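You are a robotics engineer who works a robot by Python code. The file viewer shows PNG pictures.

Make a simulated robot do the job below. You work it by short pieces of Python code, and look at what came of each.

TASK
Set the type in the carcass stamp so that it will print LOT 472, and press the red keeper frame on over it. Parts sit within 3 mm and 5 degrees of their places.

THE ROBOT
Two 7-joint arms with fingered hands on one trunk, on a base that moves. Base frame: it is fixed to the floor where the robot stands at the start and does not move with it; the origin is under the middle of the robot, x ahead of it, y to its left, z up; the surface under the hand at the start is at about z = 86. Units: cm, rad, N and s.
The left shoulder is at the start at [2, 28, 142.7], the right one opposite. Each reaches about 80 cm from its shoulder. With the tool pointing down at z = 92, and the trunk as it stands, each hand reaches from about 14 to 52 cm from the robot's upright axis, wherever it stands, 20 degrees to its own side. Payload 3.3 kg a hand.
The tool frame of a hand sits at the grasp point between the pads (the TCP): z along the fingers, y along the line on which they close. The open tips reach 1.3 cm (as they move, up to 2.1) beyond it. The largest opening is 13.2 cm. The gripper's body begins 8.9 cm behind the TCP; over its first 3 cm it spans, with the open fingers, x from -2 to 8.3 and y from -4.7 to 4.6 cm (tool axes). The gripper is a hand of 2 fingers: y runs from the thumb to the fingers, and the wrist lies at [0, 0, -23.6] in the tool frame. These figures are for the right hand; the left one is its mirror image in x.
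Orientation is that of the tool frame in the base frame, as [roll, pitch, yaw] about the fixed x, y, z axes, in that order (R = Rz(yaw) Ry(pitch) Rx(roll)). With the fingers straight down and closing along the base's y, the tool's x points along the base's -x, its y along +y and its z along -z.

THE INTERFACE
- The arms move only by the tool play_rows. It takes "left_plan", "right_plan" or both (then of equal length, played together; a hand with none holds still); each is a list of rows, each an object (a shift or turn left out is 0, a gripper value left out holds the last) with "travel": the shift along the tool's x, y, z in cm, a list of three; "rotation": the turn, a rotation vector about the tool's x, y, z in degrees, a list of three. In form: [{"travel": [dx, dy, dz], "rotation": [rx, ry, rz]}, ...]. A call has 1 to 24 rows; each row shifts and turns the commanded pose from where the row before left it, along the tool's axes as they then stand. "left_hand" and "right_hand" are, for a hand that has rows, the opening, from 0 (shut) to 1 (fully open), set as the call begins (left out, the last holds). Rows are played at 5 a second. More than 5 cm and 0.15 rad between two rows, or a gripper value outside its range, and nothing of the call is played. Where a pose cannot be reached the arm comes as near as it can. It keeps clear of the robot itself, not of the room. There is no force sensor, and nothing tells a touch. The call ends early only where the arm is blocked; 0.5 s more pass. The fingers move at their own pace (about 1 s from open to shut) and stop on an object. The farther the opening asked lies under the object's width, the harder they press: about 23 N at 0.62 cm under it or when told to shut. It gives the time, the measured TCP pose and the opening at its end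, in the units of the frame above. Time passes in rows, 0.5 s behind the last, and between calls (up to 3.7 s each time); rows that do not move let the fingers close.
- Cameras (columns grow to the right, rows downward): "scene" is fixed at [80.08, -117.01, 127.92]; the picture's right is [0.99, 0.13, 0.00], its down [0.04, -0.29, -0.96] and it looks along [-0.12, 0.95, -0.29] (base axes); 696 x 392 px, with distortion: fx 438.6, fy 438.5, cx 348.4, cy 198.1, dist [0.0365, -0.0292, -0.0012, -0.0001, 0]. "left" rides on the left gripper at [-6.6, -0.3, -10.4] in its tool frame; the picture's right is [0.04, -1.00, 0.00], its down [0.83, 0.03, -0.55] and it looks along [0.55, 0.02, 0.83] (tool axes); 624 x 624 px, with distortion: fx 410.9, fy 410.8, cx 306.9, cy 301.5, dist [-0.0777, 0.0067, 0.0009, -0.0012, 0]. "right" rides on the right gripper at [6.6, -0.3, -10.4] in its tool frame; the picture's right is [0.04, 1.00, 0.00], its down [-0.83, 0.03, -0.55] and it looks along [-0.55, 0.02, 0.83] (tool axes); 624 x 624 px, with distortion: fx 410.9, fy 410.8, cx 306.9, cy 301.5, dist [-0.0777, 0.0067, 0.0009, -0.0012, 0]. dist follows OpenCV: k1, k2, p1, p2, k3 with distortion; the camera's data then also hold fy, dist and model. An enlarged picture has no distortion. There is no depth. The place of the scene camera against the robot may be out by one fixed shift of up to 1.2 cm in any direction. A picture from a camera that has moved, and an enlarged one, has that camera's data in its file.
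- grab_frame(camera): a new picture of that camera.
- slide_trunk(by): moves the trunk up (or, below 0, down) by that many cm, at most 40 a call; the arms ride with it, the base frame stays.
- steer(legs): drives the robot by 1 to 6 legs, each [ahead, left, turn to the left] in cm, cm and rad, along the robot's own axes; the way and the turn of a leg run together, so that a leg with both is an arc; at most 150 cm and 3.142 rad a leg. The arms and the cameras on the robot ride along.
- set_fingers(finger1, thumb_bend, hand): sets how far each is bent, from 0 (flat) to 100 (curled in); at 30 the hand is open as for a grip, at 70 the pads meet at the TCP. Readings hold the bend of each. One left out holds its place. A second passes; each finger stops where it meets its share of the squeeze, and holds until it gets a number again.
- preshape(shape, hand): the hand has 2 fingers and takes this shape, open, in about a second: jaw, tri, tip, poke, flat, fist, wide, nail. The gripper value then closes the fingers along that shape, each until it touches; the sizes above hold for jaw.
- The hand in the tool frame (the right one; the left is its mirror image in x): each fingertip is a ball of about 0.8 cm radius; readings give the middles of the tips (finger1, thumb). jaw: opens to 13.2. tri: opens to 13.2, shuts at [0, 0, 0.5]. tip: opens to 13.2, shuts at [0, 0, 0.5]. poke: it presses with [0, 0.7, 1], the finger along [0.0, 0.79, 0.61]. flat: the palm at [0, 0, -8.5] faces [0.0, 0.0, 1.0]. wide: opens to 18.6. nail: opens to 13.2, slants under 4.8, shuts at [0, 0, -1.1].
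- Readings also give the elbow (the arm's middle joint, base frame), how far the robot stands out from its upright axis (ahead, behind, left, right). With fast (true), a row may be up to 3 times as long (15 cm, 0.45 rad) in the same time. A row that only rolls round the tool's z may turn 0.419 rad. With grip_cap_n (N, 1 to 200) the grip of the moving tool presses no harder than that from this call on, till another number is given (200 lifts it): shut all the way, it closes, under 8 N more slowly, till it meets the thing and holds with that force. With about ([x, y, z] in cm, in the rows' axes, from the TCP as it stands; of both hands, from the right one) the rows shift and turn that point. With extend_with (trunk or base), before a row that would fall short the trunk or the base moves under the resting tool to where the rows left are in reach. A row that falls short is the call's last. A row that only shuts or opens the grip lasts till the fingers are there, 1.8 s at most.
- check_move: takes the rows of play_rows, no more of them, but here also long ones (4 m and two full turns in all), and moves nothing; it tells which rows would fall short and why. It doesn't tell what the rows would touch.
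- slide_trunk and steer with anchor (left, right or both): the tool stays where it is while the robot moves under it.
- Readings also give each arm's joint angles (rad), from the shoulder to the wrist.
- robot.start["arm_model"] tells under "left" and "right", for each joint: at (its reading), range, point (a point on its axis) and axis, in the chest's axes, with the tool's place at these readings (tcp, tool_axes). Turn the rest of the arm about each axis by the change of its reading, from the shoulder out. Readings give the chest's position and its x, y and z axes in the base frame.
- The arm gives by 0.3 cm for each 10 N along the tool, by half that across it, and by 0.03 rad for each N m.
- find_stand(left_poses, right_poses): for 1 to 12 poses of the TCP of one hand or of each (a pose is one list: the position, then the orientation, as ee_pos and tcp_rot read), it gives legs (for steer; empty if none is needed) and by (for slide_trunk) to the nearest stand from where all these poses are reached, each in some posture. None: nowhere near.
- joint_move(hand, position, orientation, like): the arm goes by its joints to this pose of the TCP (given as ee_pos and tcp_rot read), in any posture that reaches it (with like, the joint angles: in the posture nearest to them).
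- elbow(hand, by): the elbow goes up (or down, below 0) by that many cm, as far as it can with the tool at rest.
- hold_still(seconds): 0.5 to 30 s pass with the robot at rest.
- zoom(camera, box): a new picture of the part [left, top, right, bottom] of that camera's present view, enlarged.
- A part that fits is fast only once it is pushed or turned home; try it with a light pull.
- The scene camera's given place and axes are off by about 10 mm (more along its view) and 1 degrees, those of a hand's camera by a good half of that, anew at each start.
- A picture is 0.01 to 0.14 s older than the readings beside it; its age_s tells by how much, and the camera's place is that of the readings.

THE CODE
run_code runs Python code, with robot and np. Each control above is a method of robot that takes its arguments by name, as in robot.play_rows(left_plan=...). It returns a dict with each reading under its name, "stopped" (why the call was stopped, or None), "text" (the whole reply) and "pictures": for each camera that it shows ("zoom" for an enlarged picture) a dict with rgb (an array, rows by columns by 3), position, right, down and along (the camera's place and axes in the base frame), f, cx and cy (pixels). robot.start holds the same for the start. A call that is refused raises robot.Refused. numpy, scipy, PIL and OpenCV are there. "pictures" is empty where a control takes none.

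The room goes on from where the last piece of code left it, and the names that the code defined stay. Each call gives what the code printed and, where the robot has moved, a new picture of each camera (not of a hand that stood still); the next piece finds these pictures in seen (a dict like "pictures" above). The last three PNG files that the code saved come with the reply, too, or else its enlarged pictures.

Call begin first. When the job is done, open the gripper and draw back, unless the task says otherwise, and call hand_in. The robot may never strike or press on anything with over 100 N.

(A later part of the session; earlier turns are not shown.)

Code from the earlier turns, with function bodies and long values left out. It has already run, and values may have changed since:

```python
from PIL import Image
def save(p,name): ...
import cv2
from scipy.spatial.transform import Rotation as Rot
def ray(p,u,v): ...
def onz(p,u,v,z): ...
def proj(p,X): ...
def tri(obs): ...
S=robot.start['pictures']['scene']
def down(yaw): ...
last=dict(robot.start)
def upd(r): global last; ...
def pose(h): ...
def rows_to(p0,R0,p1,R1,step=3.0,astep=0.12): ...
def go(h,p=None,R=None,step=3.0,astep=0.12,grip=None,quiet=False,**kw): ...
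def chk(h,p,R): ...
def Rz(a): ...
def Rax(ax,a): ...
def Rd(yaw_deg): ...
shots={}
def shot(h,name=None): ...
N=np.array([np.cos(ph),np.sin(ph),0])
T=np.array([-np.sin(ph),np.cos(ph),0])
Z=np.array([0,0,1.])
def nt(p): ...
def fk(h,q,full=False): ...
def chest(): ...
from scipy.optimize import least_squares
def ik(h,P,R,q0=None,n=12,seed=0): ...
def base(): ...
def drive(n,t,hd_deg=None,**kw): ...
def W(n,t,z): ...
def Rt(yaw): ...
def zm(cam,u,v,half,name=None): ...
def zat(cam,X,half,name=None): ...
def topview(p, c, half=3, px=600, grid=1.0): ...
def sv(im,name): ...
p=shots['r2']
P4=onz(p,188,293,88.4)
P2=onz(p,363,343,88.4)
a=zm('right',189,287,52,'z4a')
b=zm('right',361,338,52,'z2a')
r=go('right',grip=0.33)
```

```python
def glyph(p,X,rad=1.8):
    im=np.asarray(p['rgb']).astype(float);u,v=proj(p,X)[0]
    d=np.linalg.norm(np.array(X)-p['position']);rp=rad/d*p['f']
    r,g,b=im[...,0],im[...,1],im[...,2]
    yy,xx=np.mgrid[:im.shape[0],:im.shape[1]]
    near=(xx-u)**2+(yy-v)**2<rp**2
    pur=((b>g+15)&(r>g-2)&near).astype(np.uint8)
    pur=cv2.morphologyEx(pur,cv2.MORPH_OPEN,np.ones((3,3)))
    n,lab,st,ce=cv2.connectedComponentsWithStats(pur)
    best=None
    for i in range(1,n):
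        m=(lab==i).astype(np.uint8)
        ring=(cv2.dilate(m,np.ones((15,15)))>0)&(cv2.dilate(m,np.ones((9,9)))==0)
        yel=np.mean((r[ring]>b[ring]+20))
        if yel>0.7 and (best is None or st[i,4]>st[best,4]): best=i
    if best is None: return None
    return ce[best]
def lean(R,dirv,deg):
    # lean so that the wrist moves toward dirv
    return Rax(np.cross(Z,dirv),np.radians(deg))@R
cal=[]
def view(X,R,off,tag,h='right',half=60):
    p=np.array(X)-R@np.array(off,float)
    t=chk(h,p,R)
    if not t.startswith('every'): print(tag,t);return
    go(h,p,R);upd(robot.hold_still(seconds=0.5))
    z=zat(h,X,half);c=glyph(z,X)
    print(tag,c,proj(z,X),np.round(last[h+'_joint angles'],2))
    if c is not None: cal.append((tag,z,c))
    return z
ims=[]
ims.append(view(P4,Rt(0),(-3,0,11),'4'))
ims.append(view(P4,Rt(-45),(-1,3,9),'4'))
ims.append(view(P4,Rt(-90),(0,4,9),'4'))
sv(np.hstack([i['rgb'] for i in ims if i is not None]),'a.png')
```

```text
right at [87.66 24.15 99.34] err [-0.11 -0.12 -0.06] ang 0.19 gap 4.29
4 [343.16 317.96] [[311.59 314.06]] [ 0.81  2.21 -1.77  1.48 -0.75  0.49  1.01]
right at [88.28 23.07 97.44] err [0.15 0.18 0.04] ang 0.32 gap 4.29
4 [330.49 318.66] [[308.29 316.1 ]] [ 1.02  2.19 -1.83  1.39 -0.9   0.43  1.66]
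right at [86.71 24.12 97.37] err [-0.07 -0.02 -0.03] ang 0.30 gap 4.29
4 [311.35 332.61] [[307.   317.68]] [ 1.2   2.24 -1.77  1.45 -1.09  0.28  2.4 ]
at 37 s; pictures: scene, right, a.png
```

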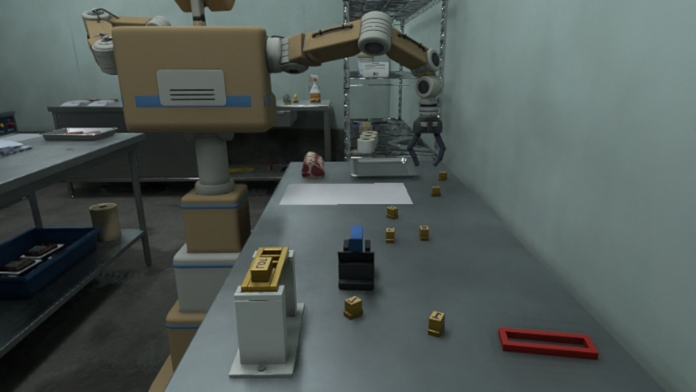

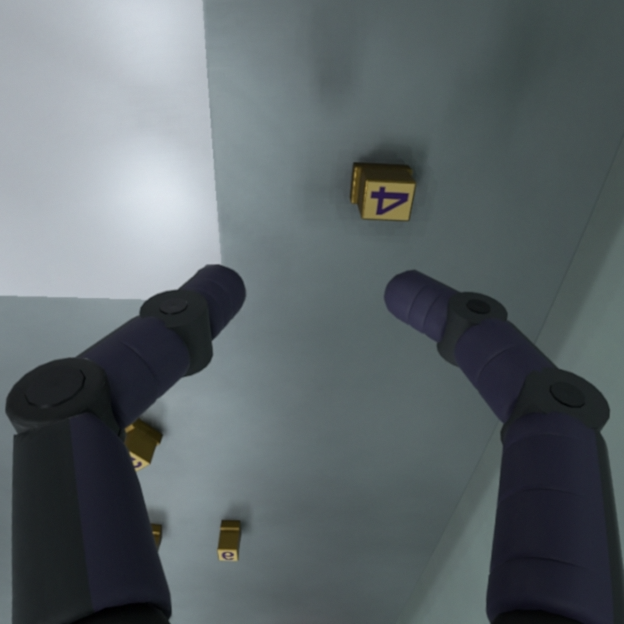

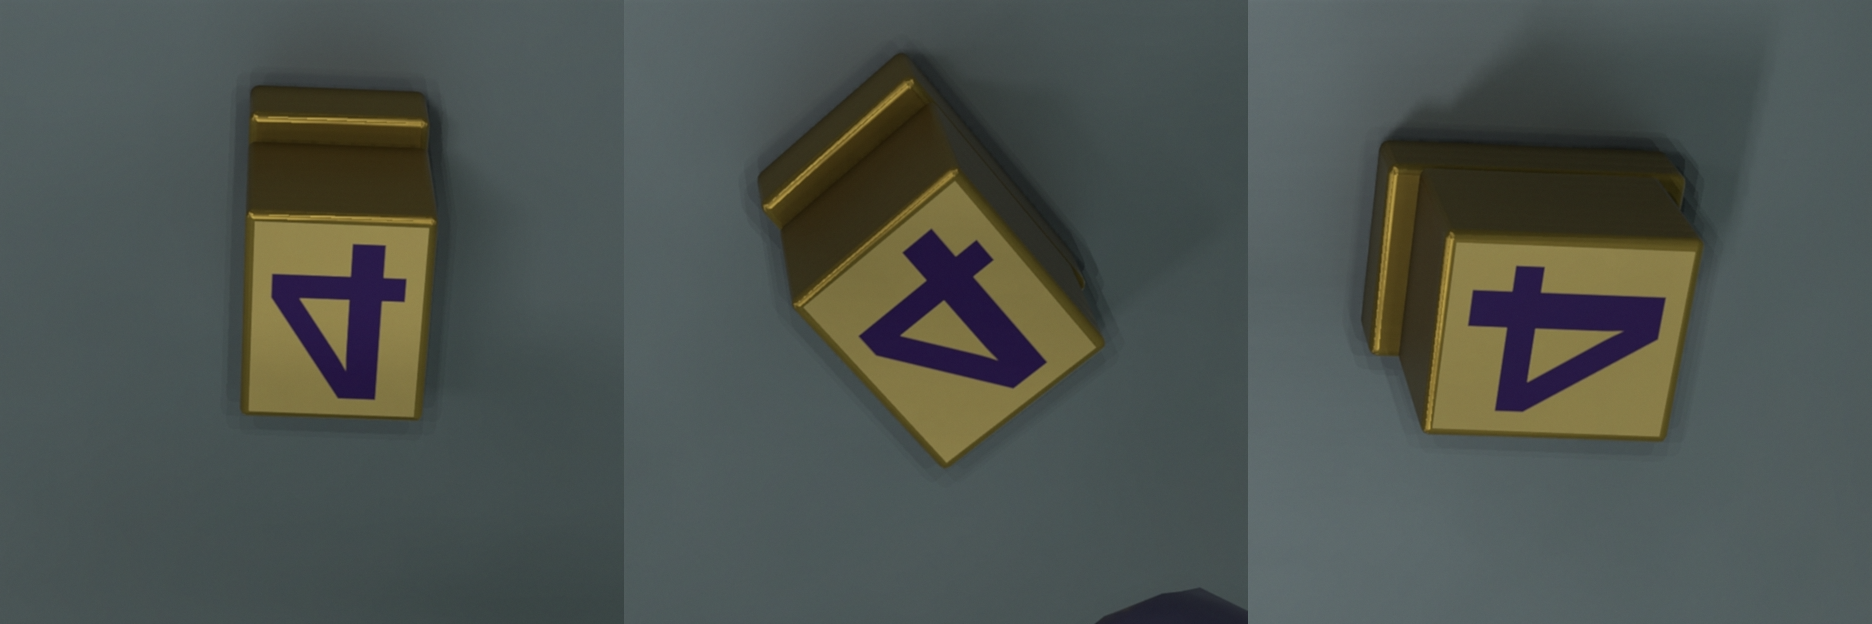

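```python
ims=[]
ims.append(view(P4,Rt(-90),(0,2,4),'4'))
ims.append(view(P4,lean(Rt(-70),-N,25),(0,0,10),'4'))
ims.append(view(P4,lean(Rt(0),-N,30),(0,0,8),'4'))
ims.append(view(P4,Rt(0),(-14,-4,18),'4'))
ims.append(view(P4,Rt(45),(-1,-3,9),'4'))
ims.append(view(P4,Rt(90),(0,-4,9),'4'))
ims.append(view(P4,lean(Rt(90),-T,25),(2,-4,12),'4'))
sv(cv2.resize(np.hstack([i['rgb'] for i in ims if i is not None]),None,fx=.45,fy=.45),'a.png')
def corr(p,x):
    # apply mount correction x (3 shift, 3 rotvec in camera axes)
    q=dict(p);A=np.stack([p['right'],p['down'],p['along']],1)
    q['position']=np.array(p['position'])+A@x[:3];B=A@Rot.from_rotvec(x[3:6]).as_matrix()
    q['right'],q['down'],q['along']=B.T;return q
def solve(cal,P0):
    tags=sorted(set(c[0] for c in cal))
    def f(x):
        r=[]
        for t,p,c in cal:
            X=x[6+3*tags.index(t):][:3];q=corr(p,x);d=np.linalg.norm(X-q['position'])
            r+=list((proj(q,X)[0]-c)/p['f']*d/0.04)
        return np.r_[r,x[:3]/0.5,x[3:6]/0.01]
    s=least_squares(f,np.r_[np.zeros(6),np.concatenate([P0[t] for t in tags])])
    cov=np.linalg.inv(s.jac.T@s.jac)
    print('mount',s.x[:3],np.degrees(s.x[3:6]),'sd',np.sqrt(np.diag(cov))[:3]);print('res cm',(s.fun[:-6]*0.04).round(2))
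    return s.x[:6],{t:s.x[6+3*i:9+3*i] for i,t in enumerate(tags)}
mx,Ps=solve(cal,{'4':P4});print(nt(Ps['4']))
```

```text
right at [88.83 24.48 92.51] err [0.07 0.08 0.11] ang 0.15 gap 4.29
4 None [[308.55 315.41]] [ 1.32  2.1  -2.    1.24 -0.97  0.32  2.36]
right at [86.66 23.9  97.28] err [ 0.1  -0.21 -0.18] ang 0.46 gap 4.29
4 None [[311.46 316.14]] [ 1.21  2.48 -1.89  2.   -0.74 -0.33  2.25]
right at [86.68 24.32 95.25] err [-0.1   0.18 -0.08] ang 0.24 gap 4.29
4 None [[311.72 315.44]] [ 1.01  2.35 -2.09  2.04 -0.34 -0.47  1.08]
right at [ 76.36  26.72 106.27] err [ 0.02 -0.06 -0.13] ang 0.38 gap 4.29
4 None [[313.87 311.36]] [ 0.64  2.56 -1.48  2.11 -0.74  0.39  1.33]
right at [87.91 25.49 97.32] err [ 0.16 -0.2  -0.08] ang 0.15 gap 4.29
4 None [[314.85 316.31]] [ 0.6   2.14 -1.8   1.5  -0.47  0.52  0.4 ]
right at [86.81 24.17 97.22] err [ 0.03  0.03 -0.18] ang 0.50 gap 4.29
4 None [[316.35 317.26]] [ 0.45  2.15 -1.86  1.56 -0.23  0.53 -0.27]
right at [ 87.21  20.86 100.11] err [-0.   -0.05 -0.01] ang 0.39 gap 4.29
4 None [[317.36 319.36]] [ 0.96  2.35 -2.31  1.35  0.08  0.87 -0.43]
mount [-0.19 -0.05 -0.02] [-0.05 -0.03 -0.09] sd [0.21 0.36 0.44]
res cm [ 0.01  0.01 -0.02 -0.01  0.01  0.  ]
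[92.92 12.56 89.06]
at 52 s; pictures: scene, right, a.png
```

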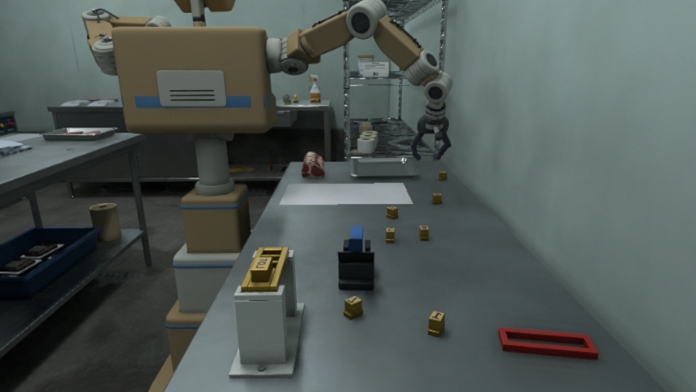

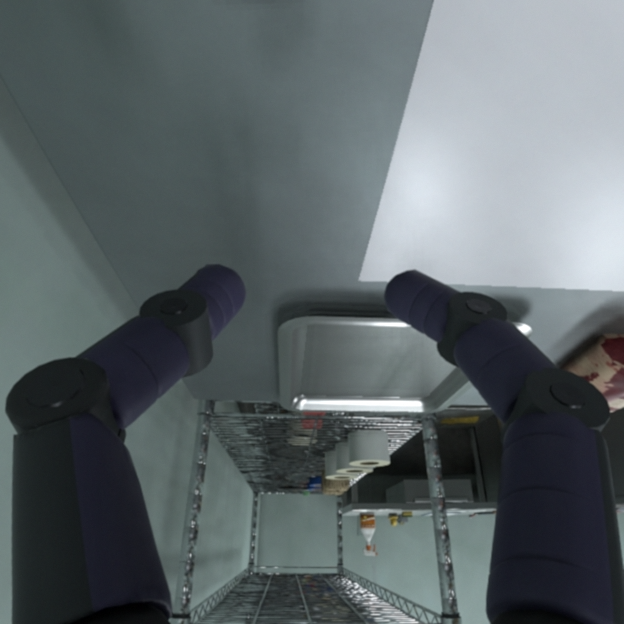

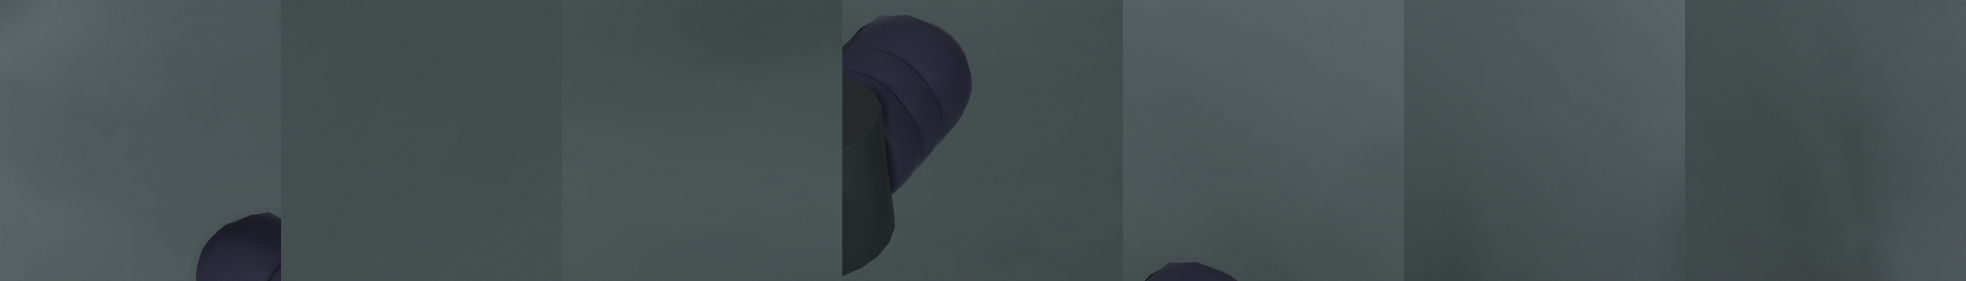

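```python
r=robot.zoom(camera='scene',box=[380,160,496,225]); save(r['pictures']['zoom'],'a.png')
print(nt(onz(S,437,196,88.5)),nt(onz(S,436,187,88.5)))
print(last['text'])
```

```text
[92.57  5.7  88.5 ] [94.35 16.35 88.5 ]
t: 51.9
left_ee_pos: [-9.2, 45.71, 110.07]
left_tcp_rot: [-3.14, 0.001, -1.44]
left_finger_gap: 13.19
left_shape: jaw
left_bend: [30.0, 30.0]
left_fingertips: [[-0.05, 7.4, 0.49], [-0.05, -7.49, 0.51]]
left_joint angles: [2.025, 0.616, -1.662, 2.269, -1.461, 0.384, -1.485]
left_elbow: [-29.1, 38.59, 141.06]
right_ee_pos: [87.22, 20.87, 100.11]
right_tcp_rot: [-3.138, 0.436, -1.433]
right_finger_gap: 4.29
right_shape: jaw
right_bend: [57.0, 57.0]
right_fingertips: [[0.04, 3.01, 0.67], [-0.06, -3.05, 0.54]]
right_joint angles: [0.958, 2.346, -2.306, 1.349, 0.084, 0.873, -0.431]
right_elbow: [68.04, 11.58, 139.9]
trunk travel left (down, up): [-58.7, 17.4]
robot x, y, heading: [16.32, 19.11, 1.699]
stands out: [38.8, 29.8, 48.4, 77.0]
chest position: [16.78, 19.53, 130.41]
chest axes: [[-0.1307, 0.9914, -0.0071], [-0.9914, -0.1307, 0.0016], [0.0006, 0.0072, 1.0]]
at 52 s; pictures: a.png
```

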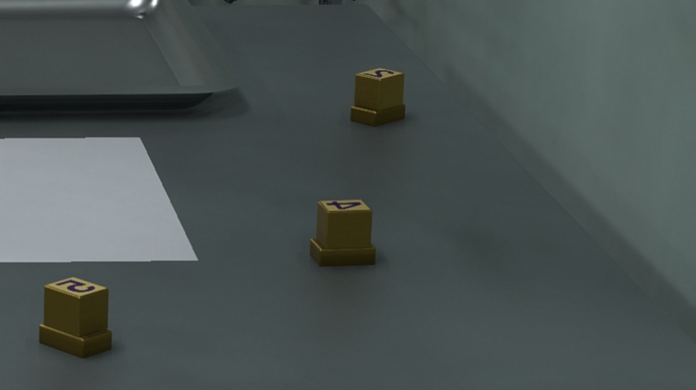

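```python
cal=[('4old',p,c) for t,p,c in cal]
P4old=Ps['4']
G=W(91.8,2.5,89)
go('right',W(90,4,101),Rt(45))
z=zat('right',G,110);c=glyph(z,G,4);print(c)
P4=onz(corr(z,mx),*c,89.0);print(nt(P4));save(z,'a.png')
```

```text
right at [ 88.81  15.94 101.02] err [0.13 0.07 0.02] ang 0.43 gap 4.29
[396.69 382.78]
[91.61  4.33 89.  ]
at 54 s; pictures: scene, right, a.png
```

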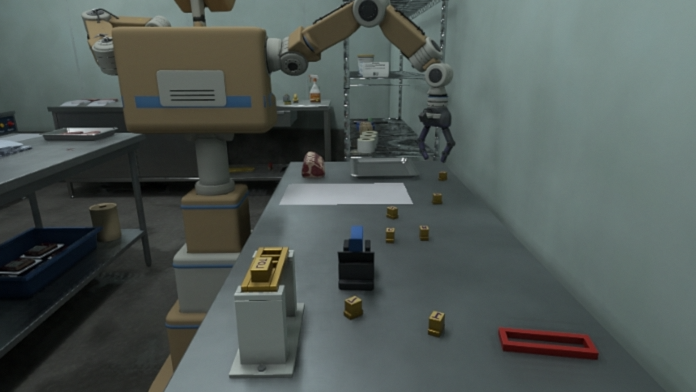

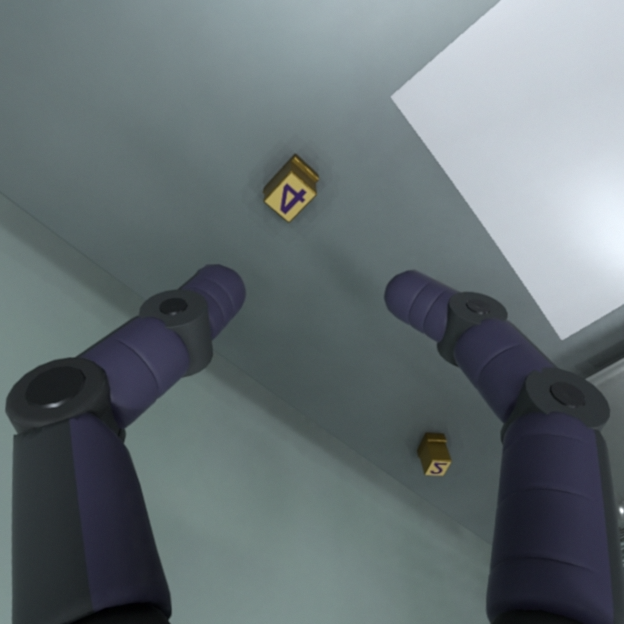

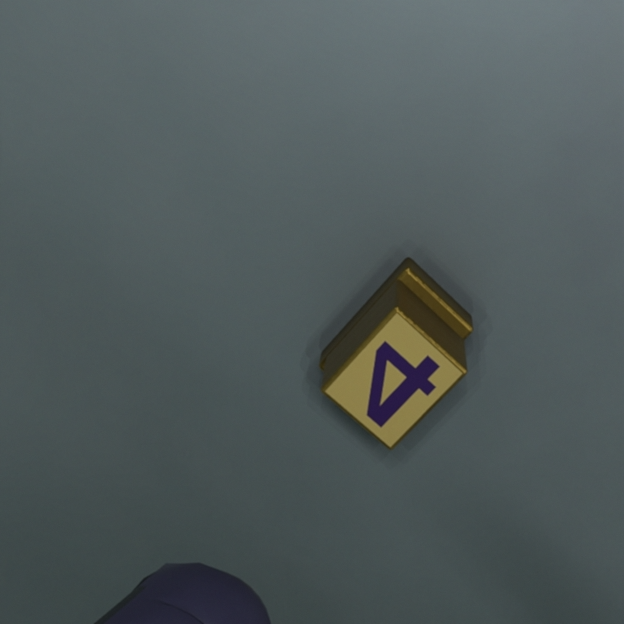

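```python
cal.append(('4',z,c))
ims=[]
ims.append(view(P4,Rt(90),(0,-4,9),'4'))
ims.append(view(P4,lean(Rt(90),-T,20),(2,-4,12),'4'))
ims.append(view(P4,lean(Rt(0),-N,30),(0,0,8),'4'))
ims.append(view(P4,Rt(0),(-14,0,18),'4'))
ims.append(view(P4,lean(Rt(-70),-N,25),(0,0,10),'4'))
ims.append(view(P4,Rt(-90),(0,2,12),'4'))
ims.append(view(P4,Rt(-90),(0,0,6),'4'))
sv(cv2.resize(np.hstack([i['rgb'] for i in ims if i is not None]),None,fx=.45,fy=.45),'a.png')
mx,Ps=solve(cal,{'4':P4,'4old':P4old});print(nt(Ps['4']),nt(Ps['4old']))
```

```text
right at [86.03 15.86 97.92] err [-0.24 -0.02 -0.08] ang 0.31 gap 4.29
4 [348.99 336.76] [[316.56 317.67]] [ 0.57  2.23 -2.16  1.57 -0.09  0.55 -0.39]
right at [ 86.7   13.69 100.86] err [ 0.14  0.01 -0.1 ] ang 0.06 gap 4.29
4 [340.64 337.12] [[317.59 319.25]] [ 0.95  2.4  -2.42  1.29  0.09  0.93 -0.51]
right at [86.3  16.04 96.09] err [0.03 0.16 0.16] ang 0.37 gap 4.29
4 [322.78 328.27] [[311.49 315.77]] [ 0.86  2.41 -2.39  2.    0.11 -0.35  0.92]
right at [ 76.41  14.44 106.9 ] err [ 0.05 -0.12 -0.1 ] ang 0.29 gap 4.29
4 [329.14 311.17] [[311.78 311.43]] [ 0.05  2.46 -2.24  2.04  0.41  0.48  1.23]
right at [86.1  15.85 98.3 ] err [ 0.06 -0.    0.24] ang 0.49 gap 4.29
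4 [325.68 339.68] [[311.68 316.02]] [ 0.55  2.32 -2.33  1.98  0.26 -0.17  2.31]
right at [ 88.17  16.17 100.89] err [-0.08  0.02 -0.11] ang 0.49 gap 4.29
4 [323.43 338.52] [[308.91 317.31]] [ 0.5   2.24 -2.12  1.49 -0.05  0.66  2.79]
right at [90.1  16.46 94.98] err [-0.13  0.05 -0.02] ang 0.15 gap 4.29
4 [335.51 349.59] [[311.09 314.64]] [ 0.8   2.1  -2.24  1.29 -0.23  0.63  2.67]
mount [-0.23 -0.29 -0.15] [-0.39 -0.21  0.79] sd [0.09 0.1  0.12]
res cm [ 0.01  0.02 -0.03  0.    0.   -0.01 -0.    0.03 -0.   -0.03  0.02 -0.04  0.04  0.03  0.    0.   -0.    0.01 -0.02 -0.   -0.02 -0.01]
[91.55  4.24 88.99] [92.98 12.53 88.67]
at 71 s; pictures: scene, right, a.png
```

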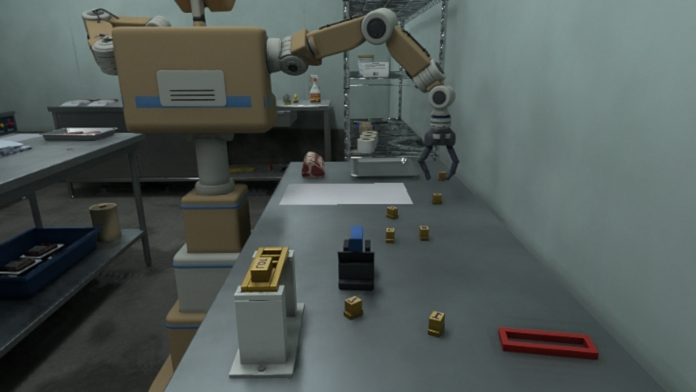

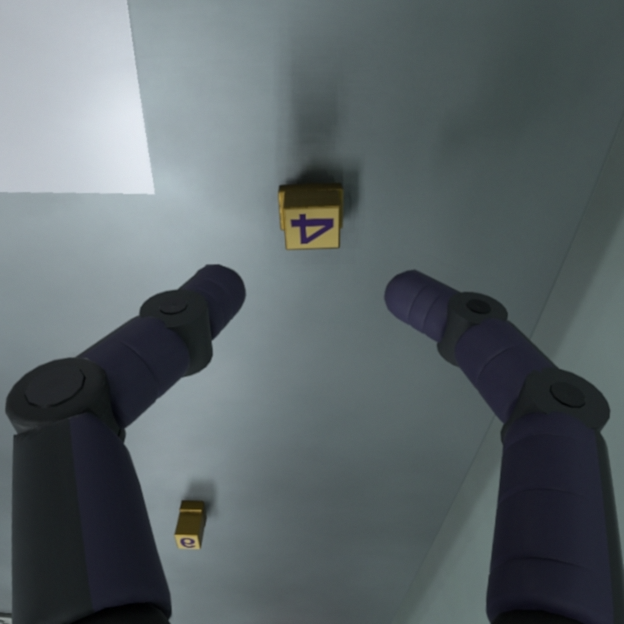

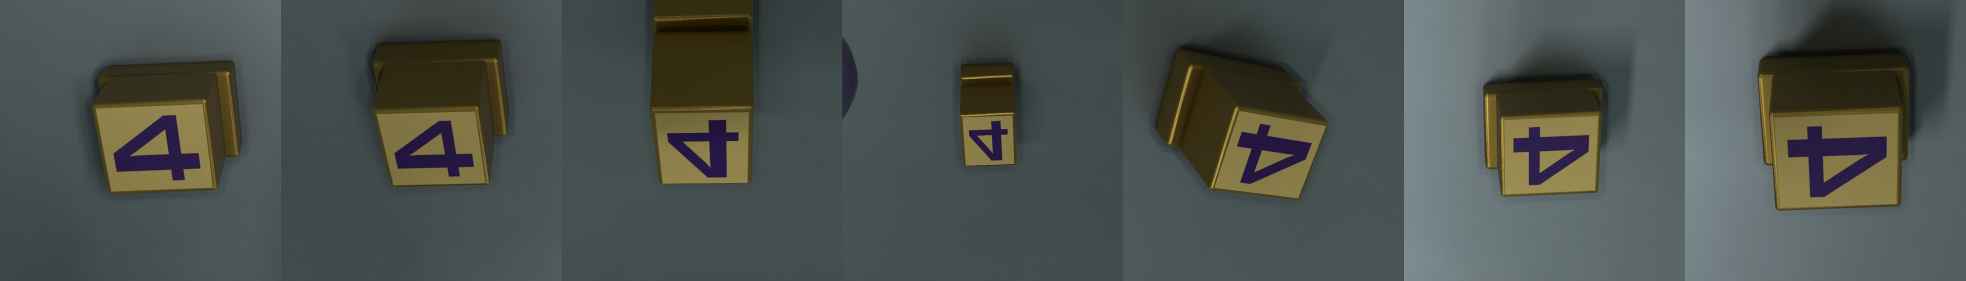

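```python
def solve(cal,P0,same=()):
    tags=sorted(set(c[0] for c in cal))
    def f(x):
        r=[]
        for t,p,c in cal:
            X=x[6+3*tags.index(t):][:3];q=corr(p,x);d=np.linalg.norm(X-q['position'])
            r+=list((proj(q,X)[0]-c)/p['f']*d/0.04)
        for a,b in same: r.append((x[8+3*tags.index(a)]-x[8+3*tags.index(b)])/0.02)
        return np.r_[r,x[:3]/0.5,x[3:6]/0.01]
    s=least_squares(f,np.r_[np.zeros(6),np.concatenate([P0[t] for t in tags])])
    cov=np.linalg.inv(s.jac.T@s.jac)
    print('mount',s.x[:3],np.degrees(s.x[3:6]),'sd',np.sqrt(np.diag(cov))[:3]);print('res cm',(s.fun[:-6]*0.04).round(2))
    return s.x[:6],{t:s.x[6+3*i:9+3*i] for i,t in enumerate(tags)}
mx,Ps=solve(cal,{'4':P4,'4old':P4old},[('4','4old')]);print(nt(Ps['4']),nt(Ps['4old']))
def face(p,z):
    # corners of the bright face round the glyph, on plane z (p already corrected)
    pass
def box_edges(c,R,sz):
    # c centre, sz full sizes along columns of R
    E=[]
    for ax in range(3):
        o=[i for i in range(3) if i!=ax]
        for s1 in(-1,1):
            for s2 in(-1,1):
                a=np.zeros(3);a[o[0]]=s1;a[o[1]]=s2;b=a.copy();a[ax]=-1;b[ax]=1
                E.append((c+R@(a*np.array(sz)/2),c+R@(b*np.array(sz)/2)))
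    return E
def draw(p,E,im=None,col=(0,255,0)):
    im=np.ascontiguousarray(np.asarray(p['rgb']).astype(np.uint8)).copy() if im is None else im
    for a,b in E:
        uv=proj(p,np.linspace(a,b,6));cv2.polylines(im,[np.round(uv*16).astype(np.int32)],False,col,1,cv2.LINE_AA,4)
    return im
def Rb(yaw): return Rz(np.radians(7.6+yaw))   # x = glyph up, y = toward the next digit
def blockE(top,R): return box_edges(top-R[:,2]*1.1,R,(2.4,2.0,2.2))+box_edges(top-R[:,2]*2.6,R,(3.0,2.0,0.8))
z=zm('right',312,280,130);q=corr(z,mx);im=np.array(z['rgb']).copy();P,R=pose('right')
for f in last['right_fingertips']:
    X=P+R@np.array(f);u,v=proj(q,X)[0];rr=0.8/np.linalg.norm(X-q['position'])*q['f'];cv2.circle(im,(int(u),int(v)),int(rr),(0,255,0),1)
sv(im,'a.png')
sv(np.hstack([topview(corr(cal[i][1],mx),Ps['4'],2,grid=.5) for i in(-1,-5,-7)]),'b.png')
```

```text
mount [-0.27 -0.23 -0.15] [-0.32 -0.15  1.03] sd [0.09 0.09 0.12]
res cm [ 0.06  0.05 -0.02  0.01 -0.03  0.03 -0.01  0.01 -0.   -0.04  0.   -0.04  0.03  0.02  0.01  0.01  0.01  0.01 -0.03 -0.02 -0.01 -0.03  0.01]
[91.55  4.23 89.04] [92.88 12.56 89.03]
at 71 s; pictures: a.png, b.png
```

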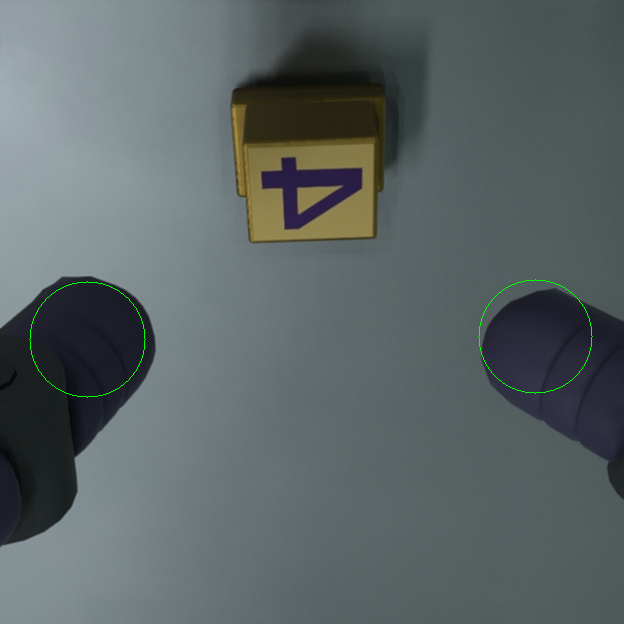

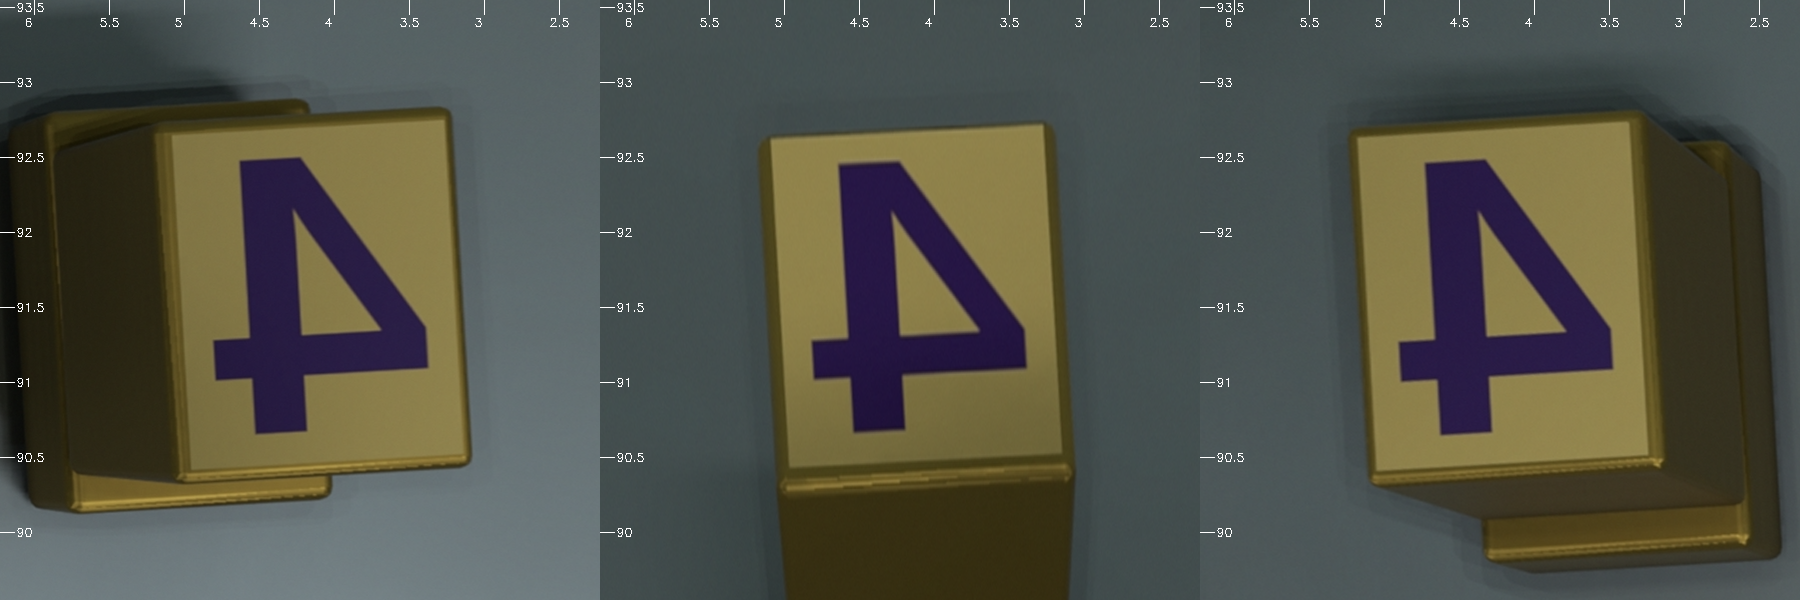

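```python
def fine(h,p,R,tol=0.06,n=4,step=1.0):
    for i in range(n):
        p0,R0=pose(h);e=np.linalg.norm(p0-p);a=np.degrees(np.linalg.norm(Rot.from_matrix(R0.T@R).as_rotvec()))
        if e<tol and a<0.3: break
        go(h,p,R,step=step,quiet=True)
        print('  fine',nt(pose(h)[0]-p))
B4=W(91.56,4.12,89.04);y4=3.1
sv(np.hstack([draw(corr(cal[i][1],mx),blockE(B4,Rb(y4))) for i in(-1,-3,-5)]),'b.png')
Rg=Rt(-90+y4)
fine('right',B4+Z*3,Rg)
z=zat('right',B4,90);sv(draw(corr(z,mx),blockE(B4,Rb(y4))),'a.png')
print(last['right_joint angles'])
```

```text
fine [-0.12 -0.02 -0.09]
  fine [0.21 0.06 0.13]
  fine [-0.01 -0.08 -0.14]
  fine [ 0.07 -0.09  0.14]
[0.997, 2.075, -2.334, 1.208, -0.347, 0.613, 2.522]
at 74 s; pictures: scene, right, b.png, a.png
```

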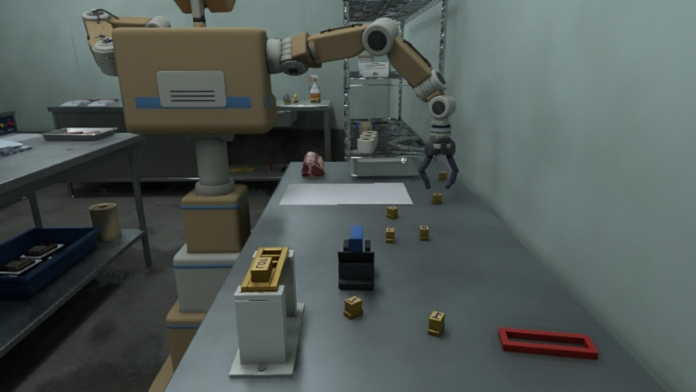

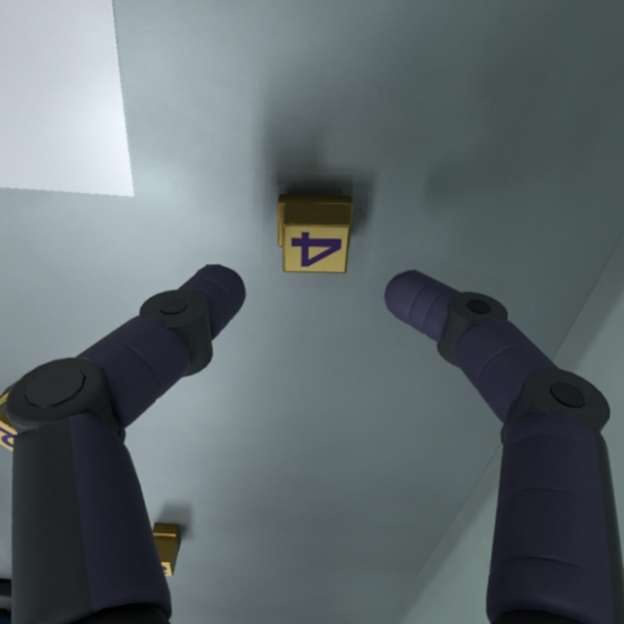

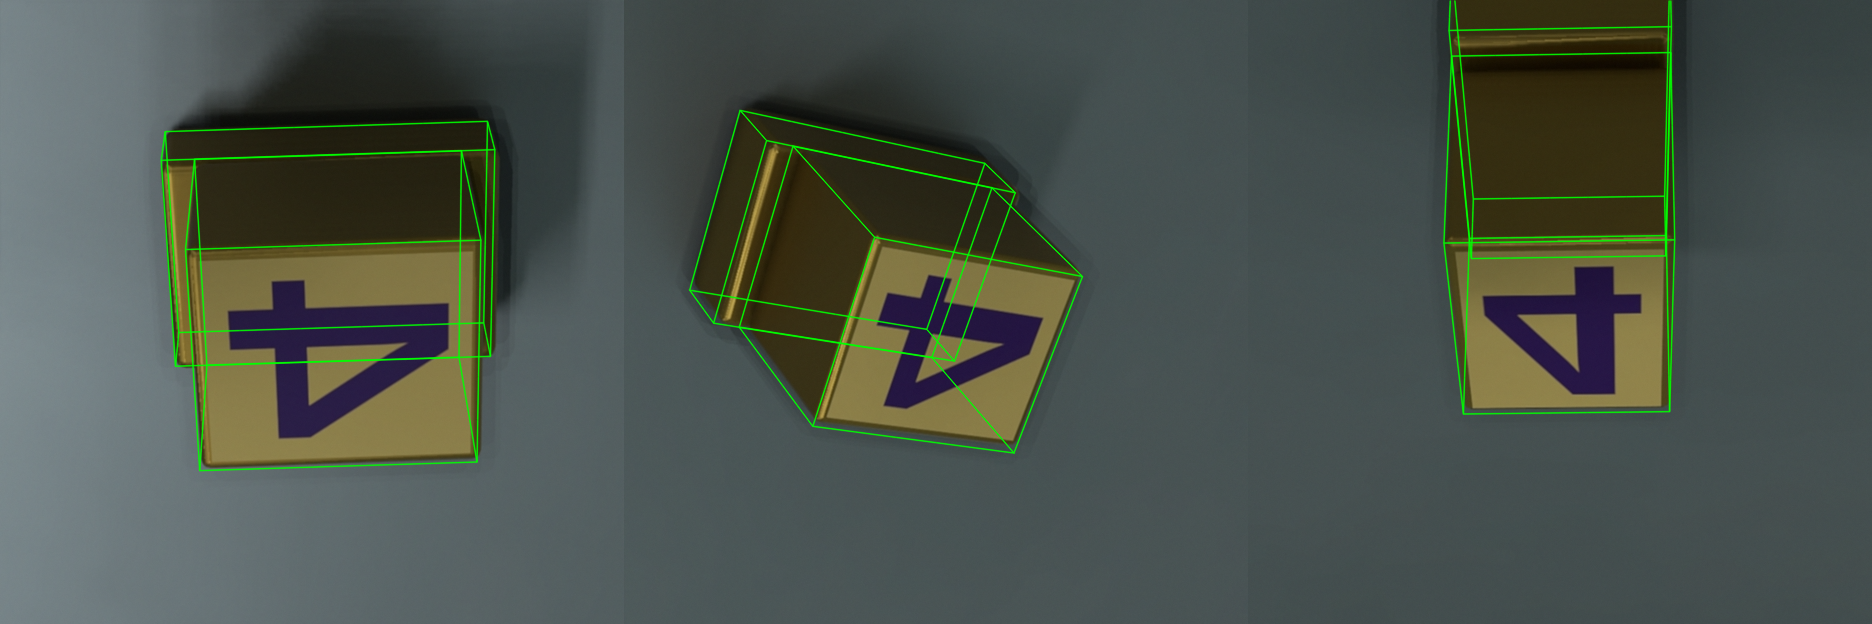

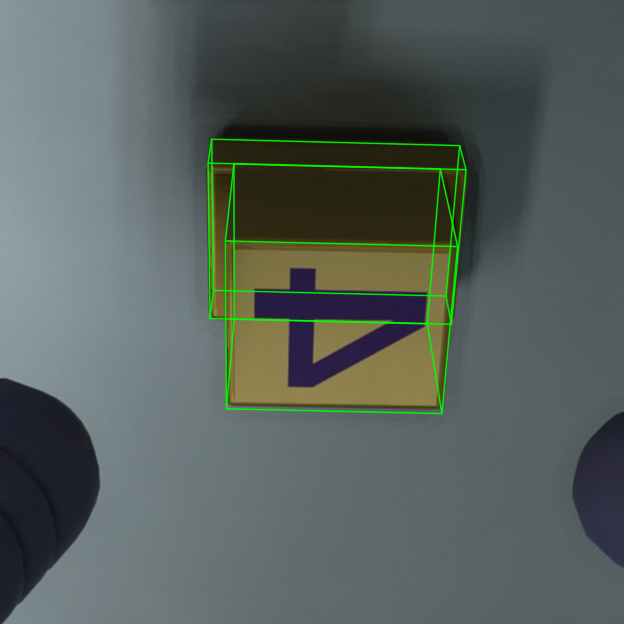

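```python
def rel(h,d,n=1,rot=None,**kw):
    p0,R0=pose(h);rv=np.zeros(3) if rot is None else R0.T@np.array(rot,float)
    rows=[{'travel':(R0.T@np.array(d,float)/n).tolist(),'rotation':(rv/n).tolist()} for i in range(n)]
    return upd(robot.play_rows(**{h+'_plan':rows},**kw))
def obs(tag):
    z=zat('right',B4,60);c=glyph(z,B4);X=onz(corr(z,mx),*c,89.04)
    print(tag,nt(pose('right')[0]-B4),'rot',np.degrees(Rot.from_matrix(pose('right')[1]@Rg.T).as_rotvec()),'glyph seen at',nt(X-B4))
obs('now')
upd(robot.hold_still(seconds=1));obs('hold')
for i in range(2): rel('right',[0,0,0]);obs('zero')
for d in (0.1*N,0.1*N,-0.1*N,-0.1*N,0.1*T,0.1*T,-0.1*T,-0.1*T):
    rel('right',d);obs(str(nt(d)))
```

```text
now [ 0.07 -0.09  3.14] rot [-0.38  0.14  0.08] glyph seen at [-0.02  0.09  0.  ]
hold [ 0.09 -0.08  3.11] rot [-0.4   0.25 -0.03] glyph seen at [0.06 0.1  0.  ]
zero [ 0.09 -0.08  3.11] rot [-0.4   0.25 -0.03] glyph seen at [0.06 0.1  0.  ]
zero [ 0.09 -0.08  3.11] rot [-0.4   0.25 -0.03] glyph seen at [0.06 0.1  0.  ]
[0.1 0.  0. ] [ 0.17 -0.07  3.07] rot [-0.49  0.12  0.08] glyph seen at [0.   0.01 0.  ]
[0.1 0.  0. ] [ 0.26 -0.09  3.12] rot [-0.27  0.22  0.08] glyph seen at [-0.06  0.24  0.  ]
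[-0.1 -0.  -0. ] [ 0.18 -0.08  3.08] rot [-0.27  0.22  0.08] glyph seen at [0.07 0.12 0.  ]
[-0.1 -0.  -0. ] [0.07 0.1  3.05] rot [-0.27  0.22  0.08] glyph seen at [-0.05  0.05  0.  ]
[0.  0.1 0. ] [0.08 0.11 3.04] rot [-0.27  0.22  0.08] glyph seen at [-0.05  0.03  0.  ]
[0.  0.1 0. ] [0.08 0.21 3.15] rot [-0.27  0.22  0.08] glyph seen at [-0.1   0.08  0.  ]
[-0.  -0.1 -0. ] [0.03 0.16 3.07] rot [-0.27  0.22  0.08] glyph seen at [0.06 0.19 0.  ]
[-0.  -0.1 -0. ] [-0.01  0.04  3.06] rot [-0.27  0.22  0.08] glyph seen at [0.02 0.01 0.  ]
at 79 s; pictures: scene, 202_zoom.png, 205_zoom.png, 208_zoom.png
```

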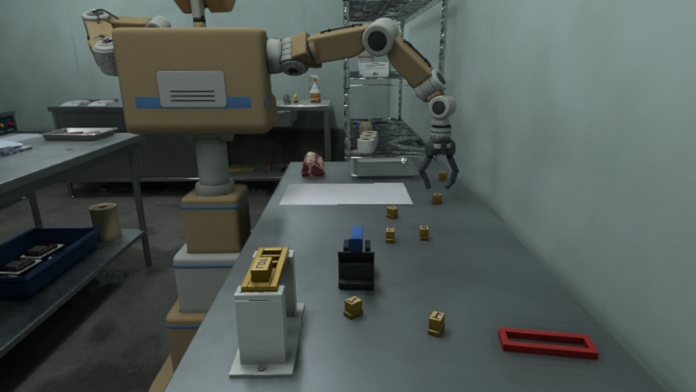

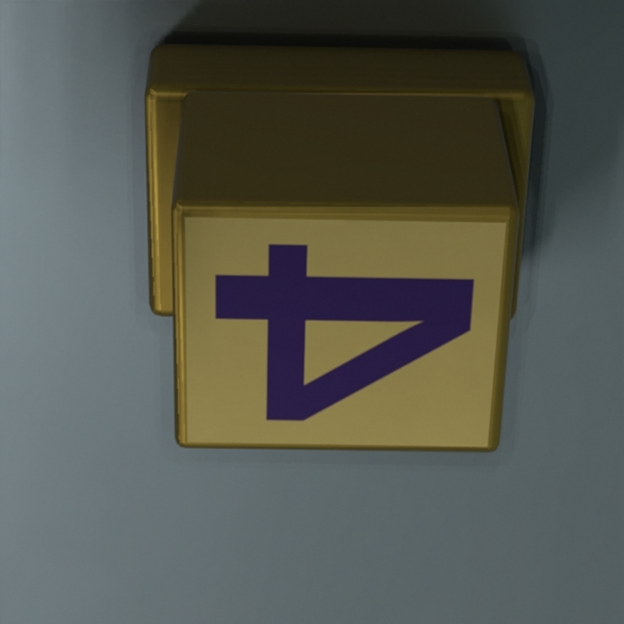

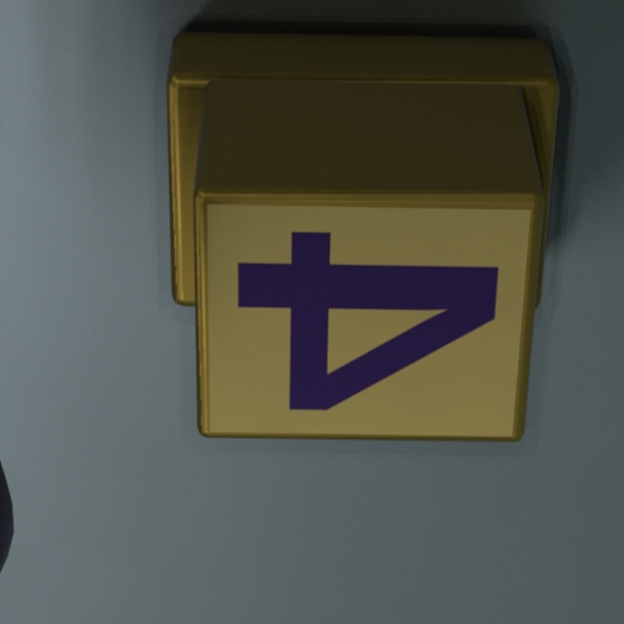

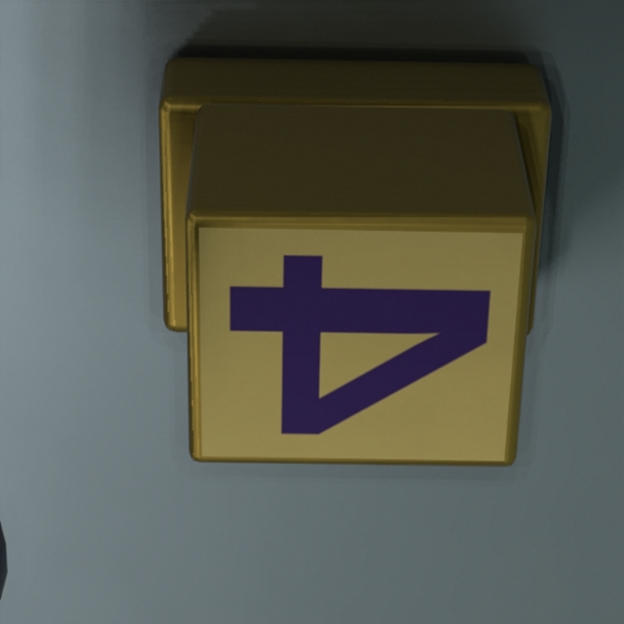

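```python
def grip(h,g,cap=None,n=5):
    kw={} if cap is None else {'grip_cap_n':cap}
    r=upd(robot.play_rows(**{h+'_plan':[{'travel':[0,0,0],'rotation':[0,0,0]}]*n,h+'_hand':g},**kw))
    print('gap',last[h+'_finger_gap'],last[h+'_fingertips']);return r
rel('right',-3.4*Z,4);print(nt(pose('right')[0]-B4))
grip('right',0.0,cap=18,n=8)
z=zm('right',312,290,110);sv(draw(corr(z,mx),blockE(B4,Rb(y4))),'a.png')
Pg,Rg_=pose('right');print(nt(Pg-B4))
inh=(Rg_.T@(B4-Pg),Rg_.T@Rb(y4))
rel('right',3*Z,4)
z=zm('right',312,290,110);P,R=pose('right');sv(draw(corr(z,mx),blockE(P+R@inh[0],R@inh[1])),'b.png');print(last['right_finger_gap'])
```

```text
[ 0.06  0.02 -0.23]
gap 1.96 [[-0.02, 1.72, 0.52], [-0.04, -1.7, 0.47]]
[ 0.06  0.05 -0.47]
1.96
at 85 s; pictures: scene, right, a.png, b.png
```

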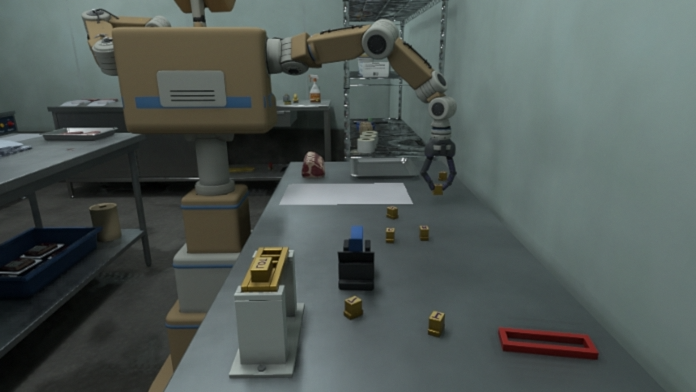

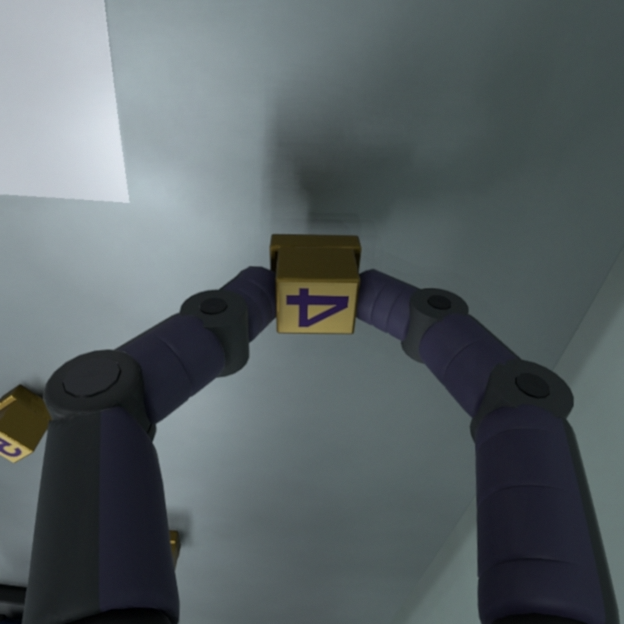

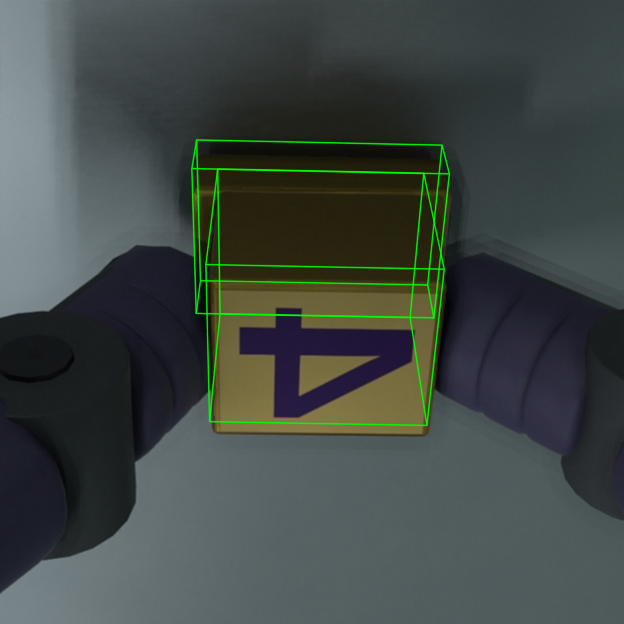

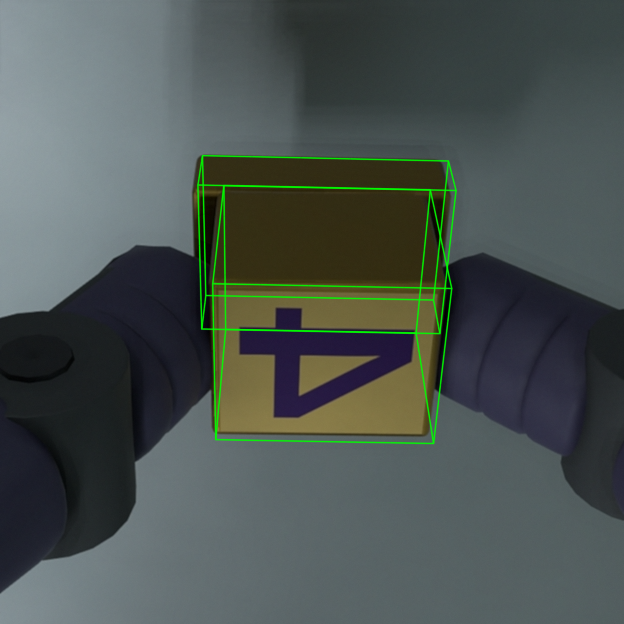

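```python
go('right',W(85,10,106),Rt(-60))
go('right',W(55,50,112),Rt(0))
upd(robot.slide_trunk(by=10))
print(last['right_joint angles'],last['right_finger_gap'],nt(pose('right')[0]))
drive(2,17)
drive(2,-44,7.6)
print(last['text'])
```

```text
right at [ 82.72  21.1  106.09] err [-0.21 -0.05  0.09] ang 0.41 gap 1.96
right at [ 47.99  57.06 112.33] err [0.09 0.23 0.33] ang 0.35 gap 1.95
[-0.473, 2.445, 0.471, 2.091, -0.988, 0.541, 2.674] 1.95 [ 55.23  50.06 122.09]
base n,t [ 2.5  17.15] hd 97.68930406980536
base n,t [  1.21 -45.01] hd 6.130648407899808
t: 101.8
left_ee_pos: [34.55, -19.32, 120.12]
left_tcp_rot: [-3.139, 0.0, -3.035]
left_finger_gap: 13.19
left_shape: jaw
left_bend: [30.0, 30.0]
left_fingertips: [[-0.05, 7.4, 0.49], [-0.05, -7.49, 0.51]]
left_joint angles: [2.023, 0.614, -1.656, 2.274, -1.463, 0.389, -1.477]
left_elbow: [27.67, 0.16, 151.16]
right_ee_pos: [44.24, -77.06, 122.12]
right_tcp_rot: [3.138, -0.004, 1.682]
right_finger_gap: 1.93
right_shape: jaw
right_bend: [65.0, 64.0]
right_fingertips: [[-0.02, 1.72, 0.52], [-0.04, -1.7, 0.47]]
right_joint angles: [-0.473, 2.445, 0.471, 2.089, -0.988, 0.543, 2.672]
right_elbow: [27.13, -88.59, 159.84]
trunk travel left (down, up): [-68.5, 7.6]
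robot x, y, heading: [7.15, -44.45, 0.107]
stands out: [39.0, 29.4, 48.4, 53.3]
chest position: [7.81, -44.77, 140.28]
chest axes: [[0.9943, 0.1065, -0.0041], [-0.1065, 0.9943, 0.0008], [0.0042, -0.0004, 1.0]]
at 102 s; pictures: scene, right, left
```

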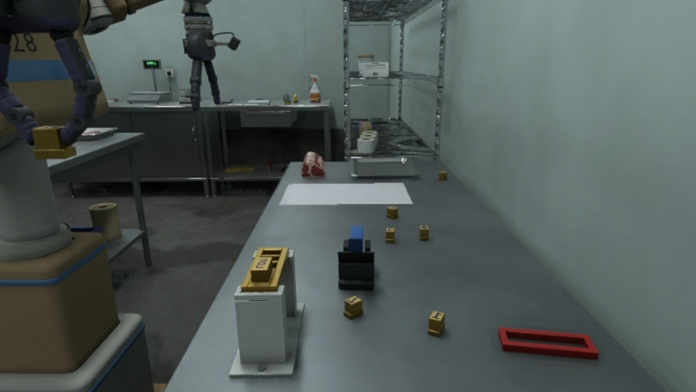

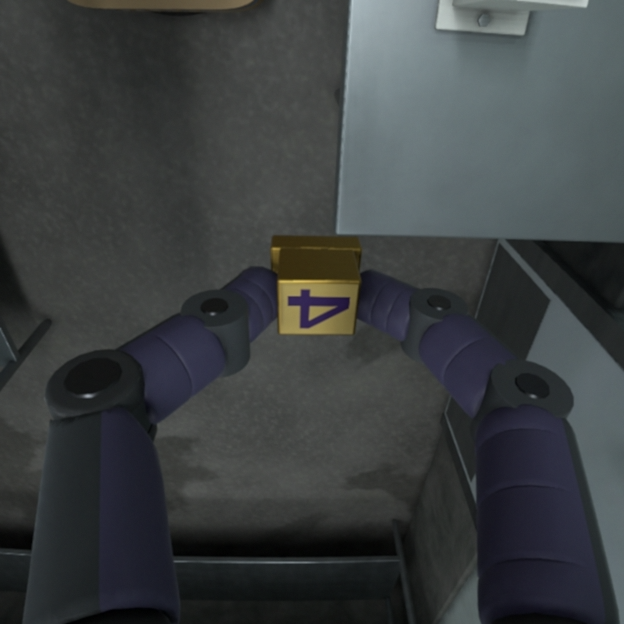

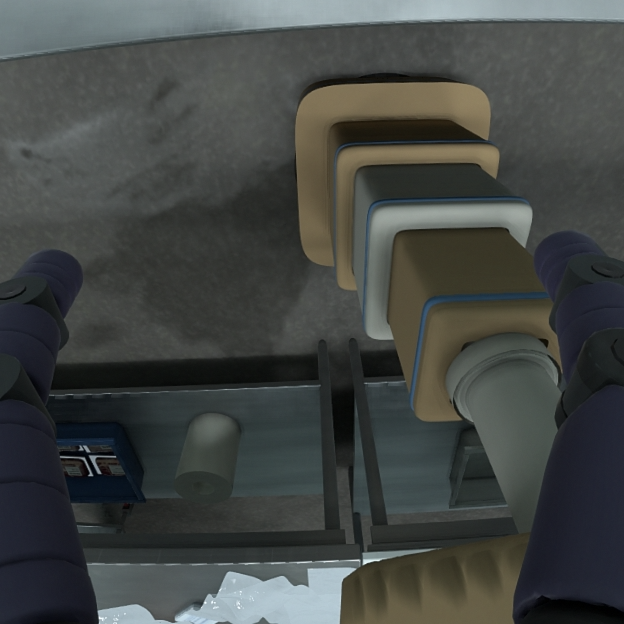

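```python
drive(12,-42,7.6)
SC=W(50.6,-64,98.5)
sviews=[]
def sview(R,off,half=170,X=None):
    X=SC if X is None else X
    p=X-R@np.array(off,float);t=chk('right',p,R)
    if not t.startswith('every'): print(t);return
    go('right',p,R);upd(robot.hold_still(seconds=0.5));z=zat('right',X,half);sviews.append(z);print(np.round(last['right_joint angles'],2));return z
z=sview(Rt(-90),(6,0,14));save(z,'a.png')
```

```text
base n,t [ 11.83 -41.91] hd 7.677634454753032
right at [ 59.14 -62.65 112.36] err [-0.27  0.04 -0.14] ang 0.15 gap 1.97
[-1.07  2.56  0.91  1.9  -1.09  0.27  2.81]
at 106 s; pictures: scene, right, left, a.png
```

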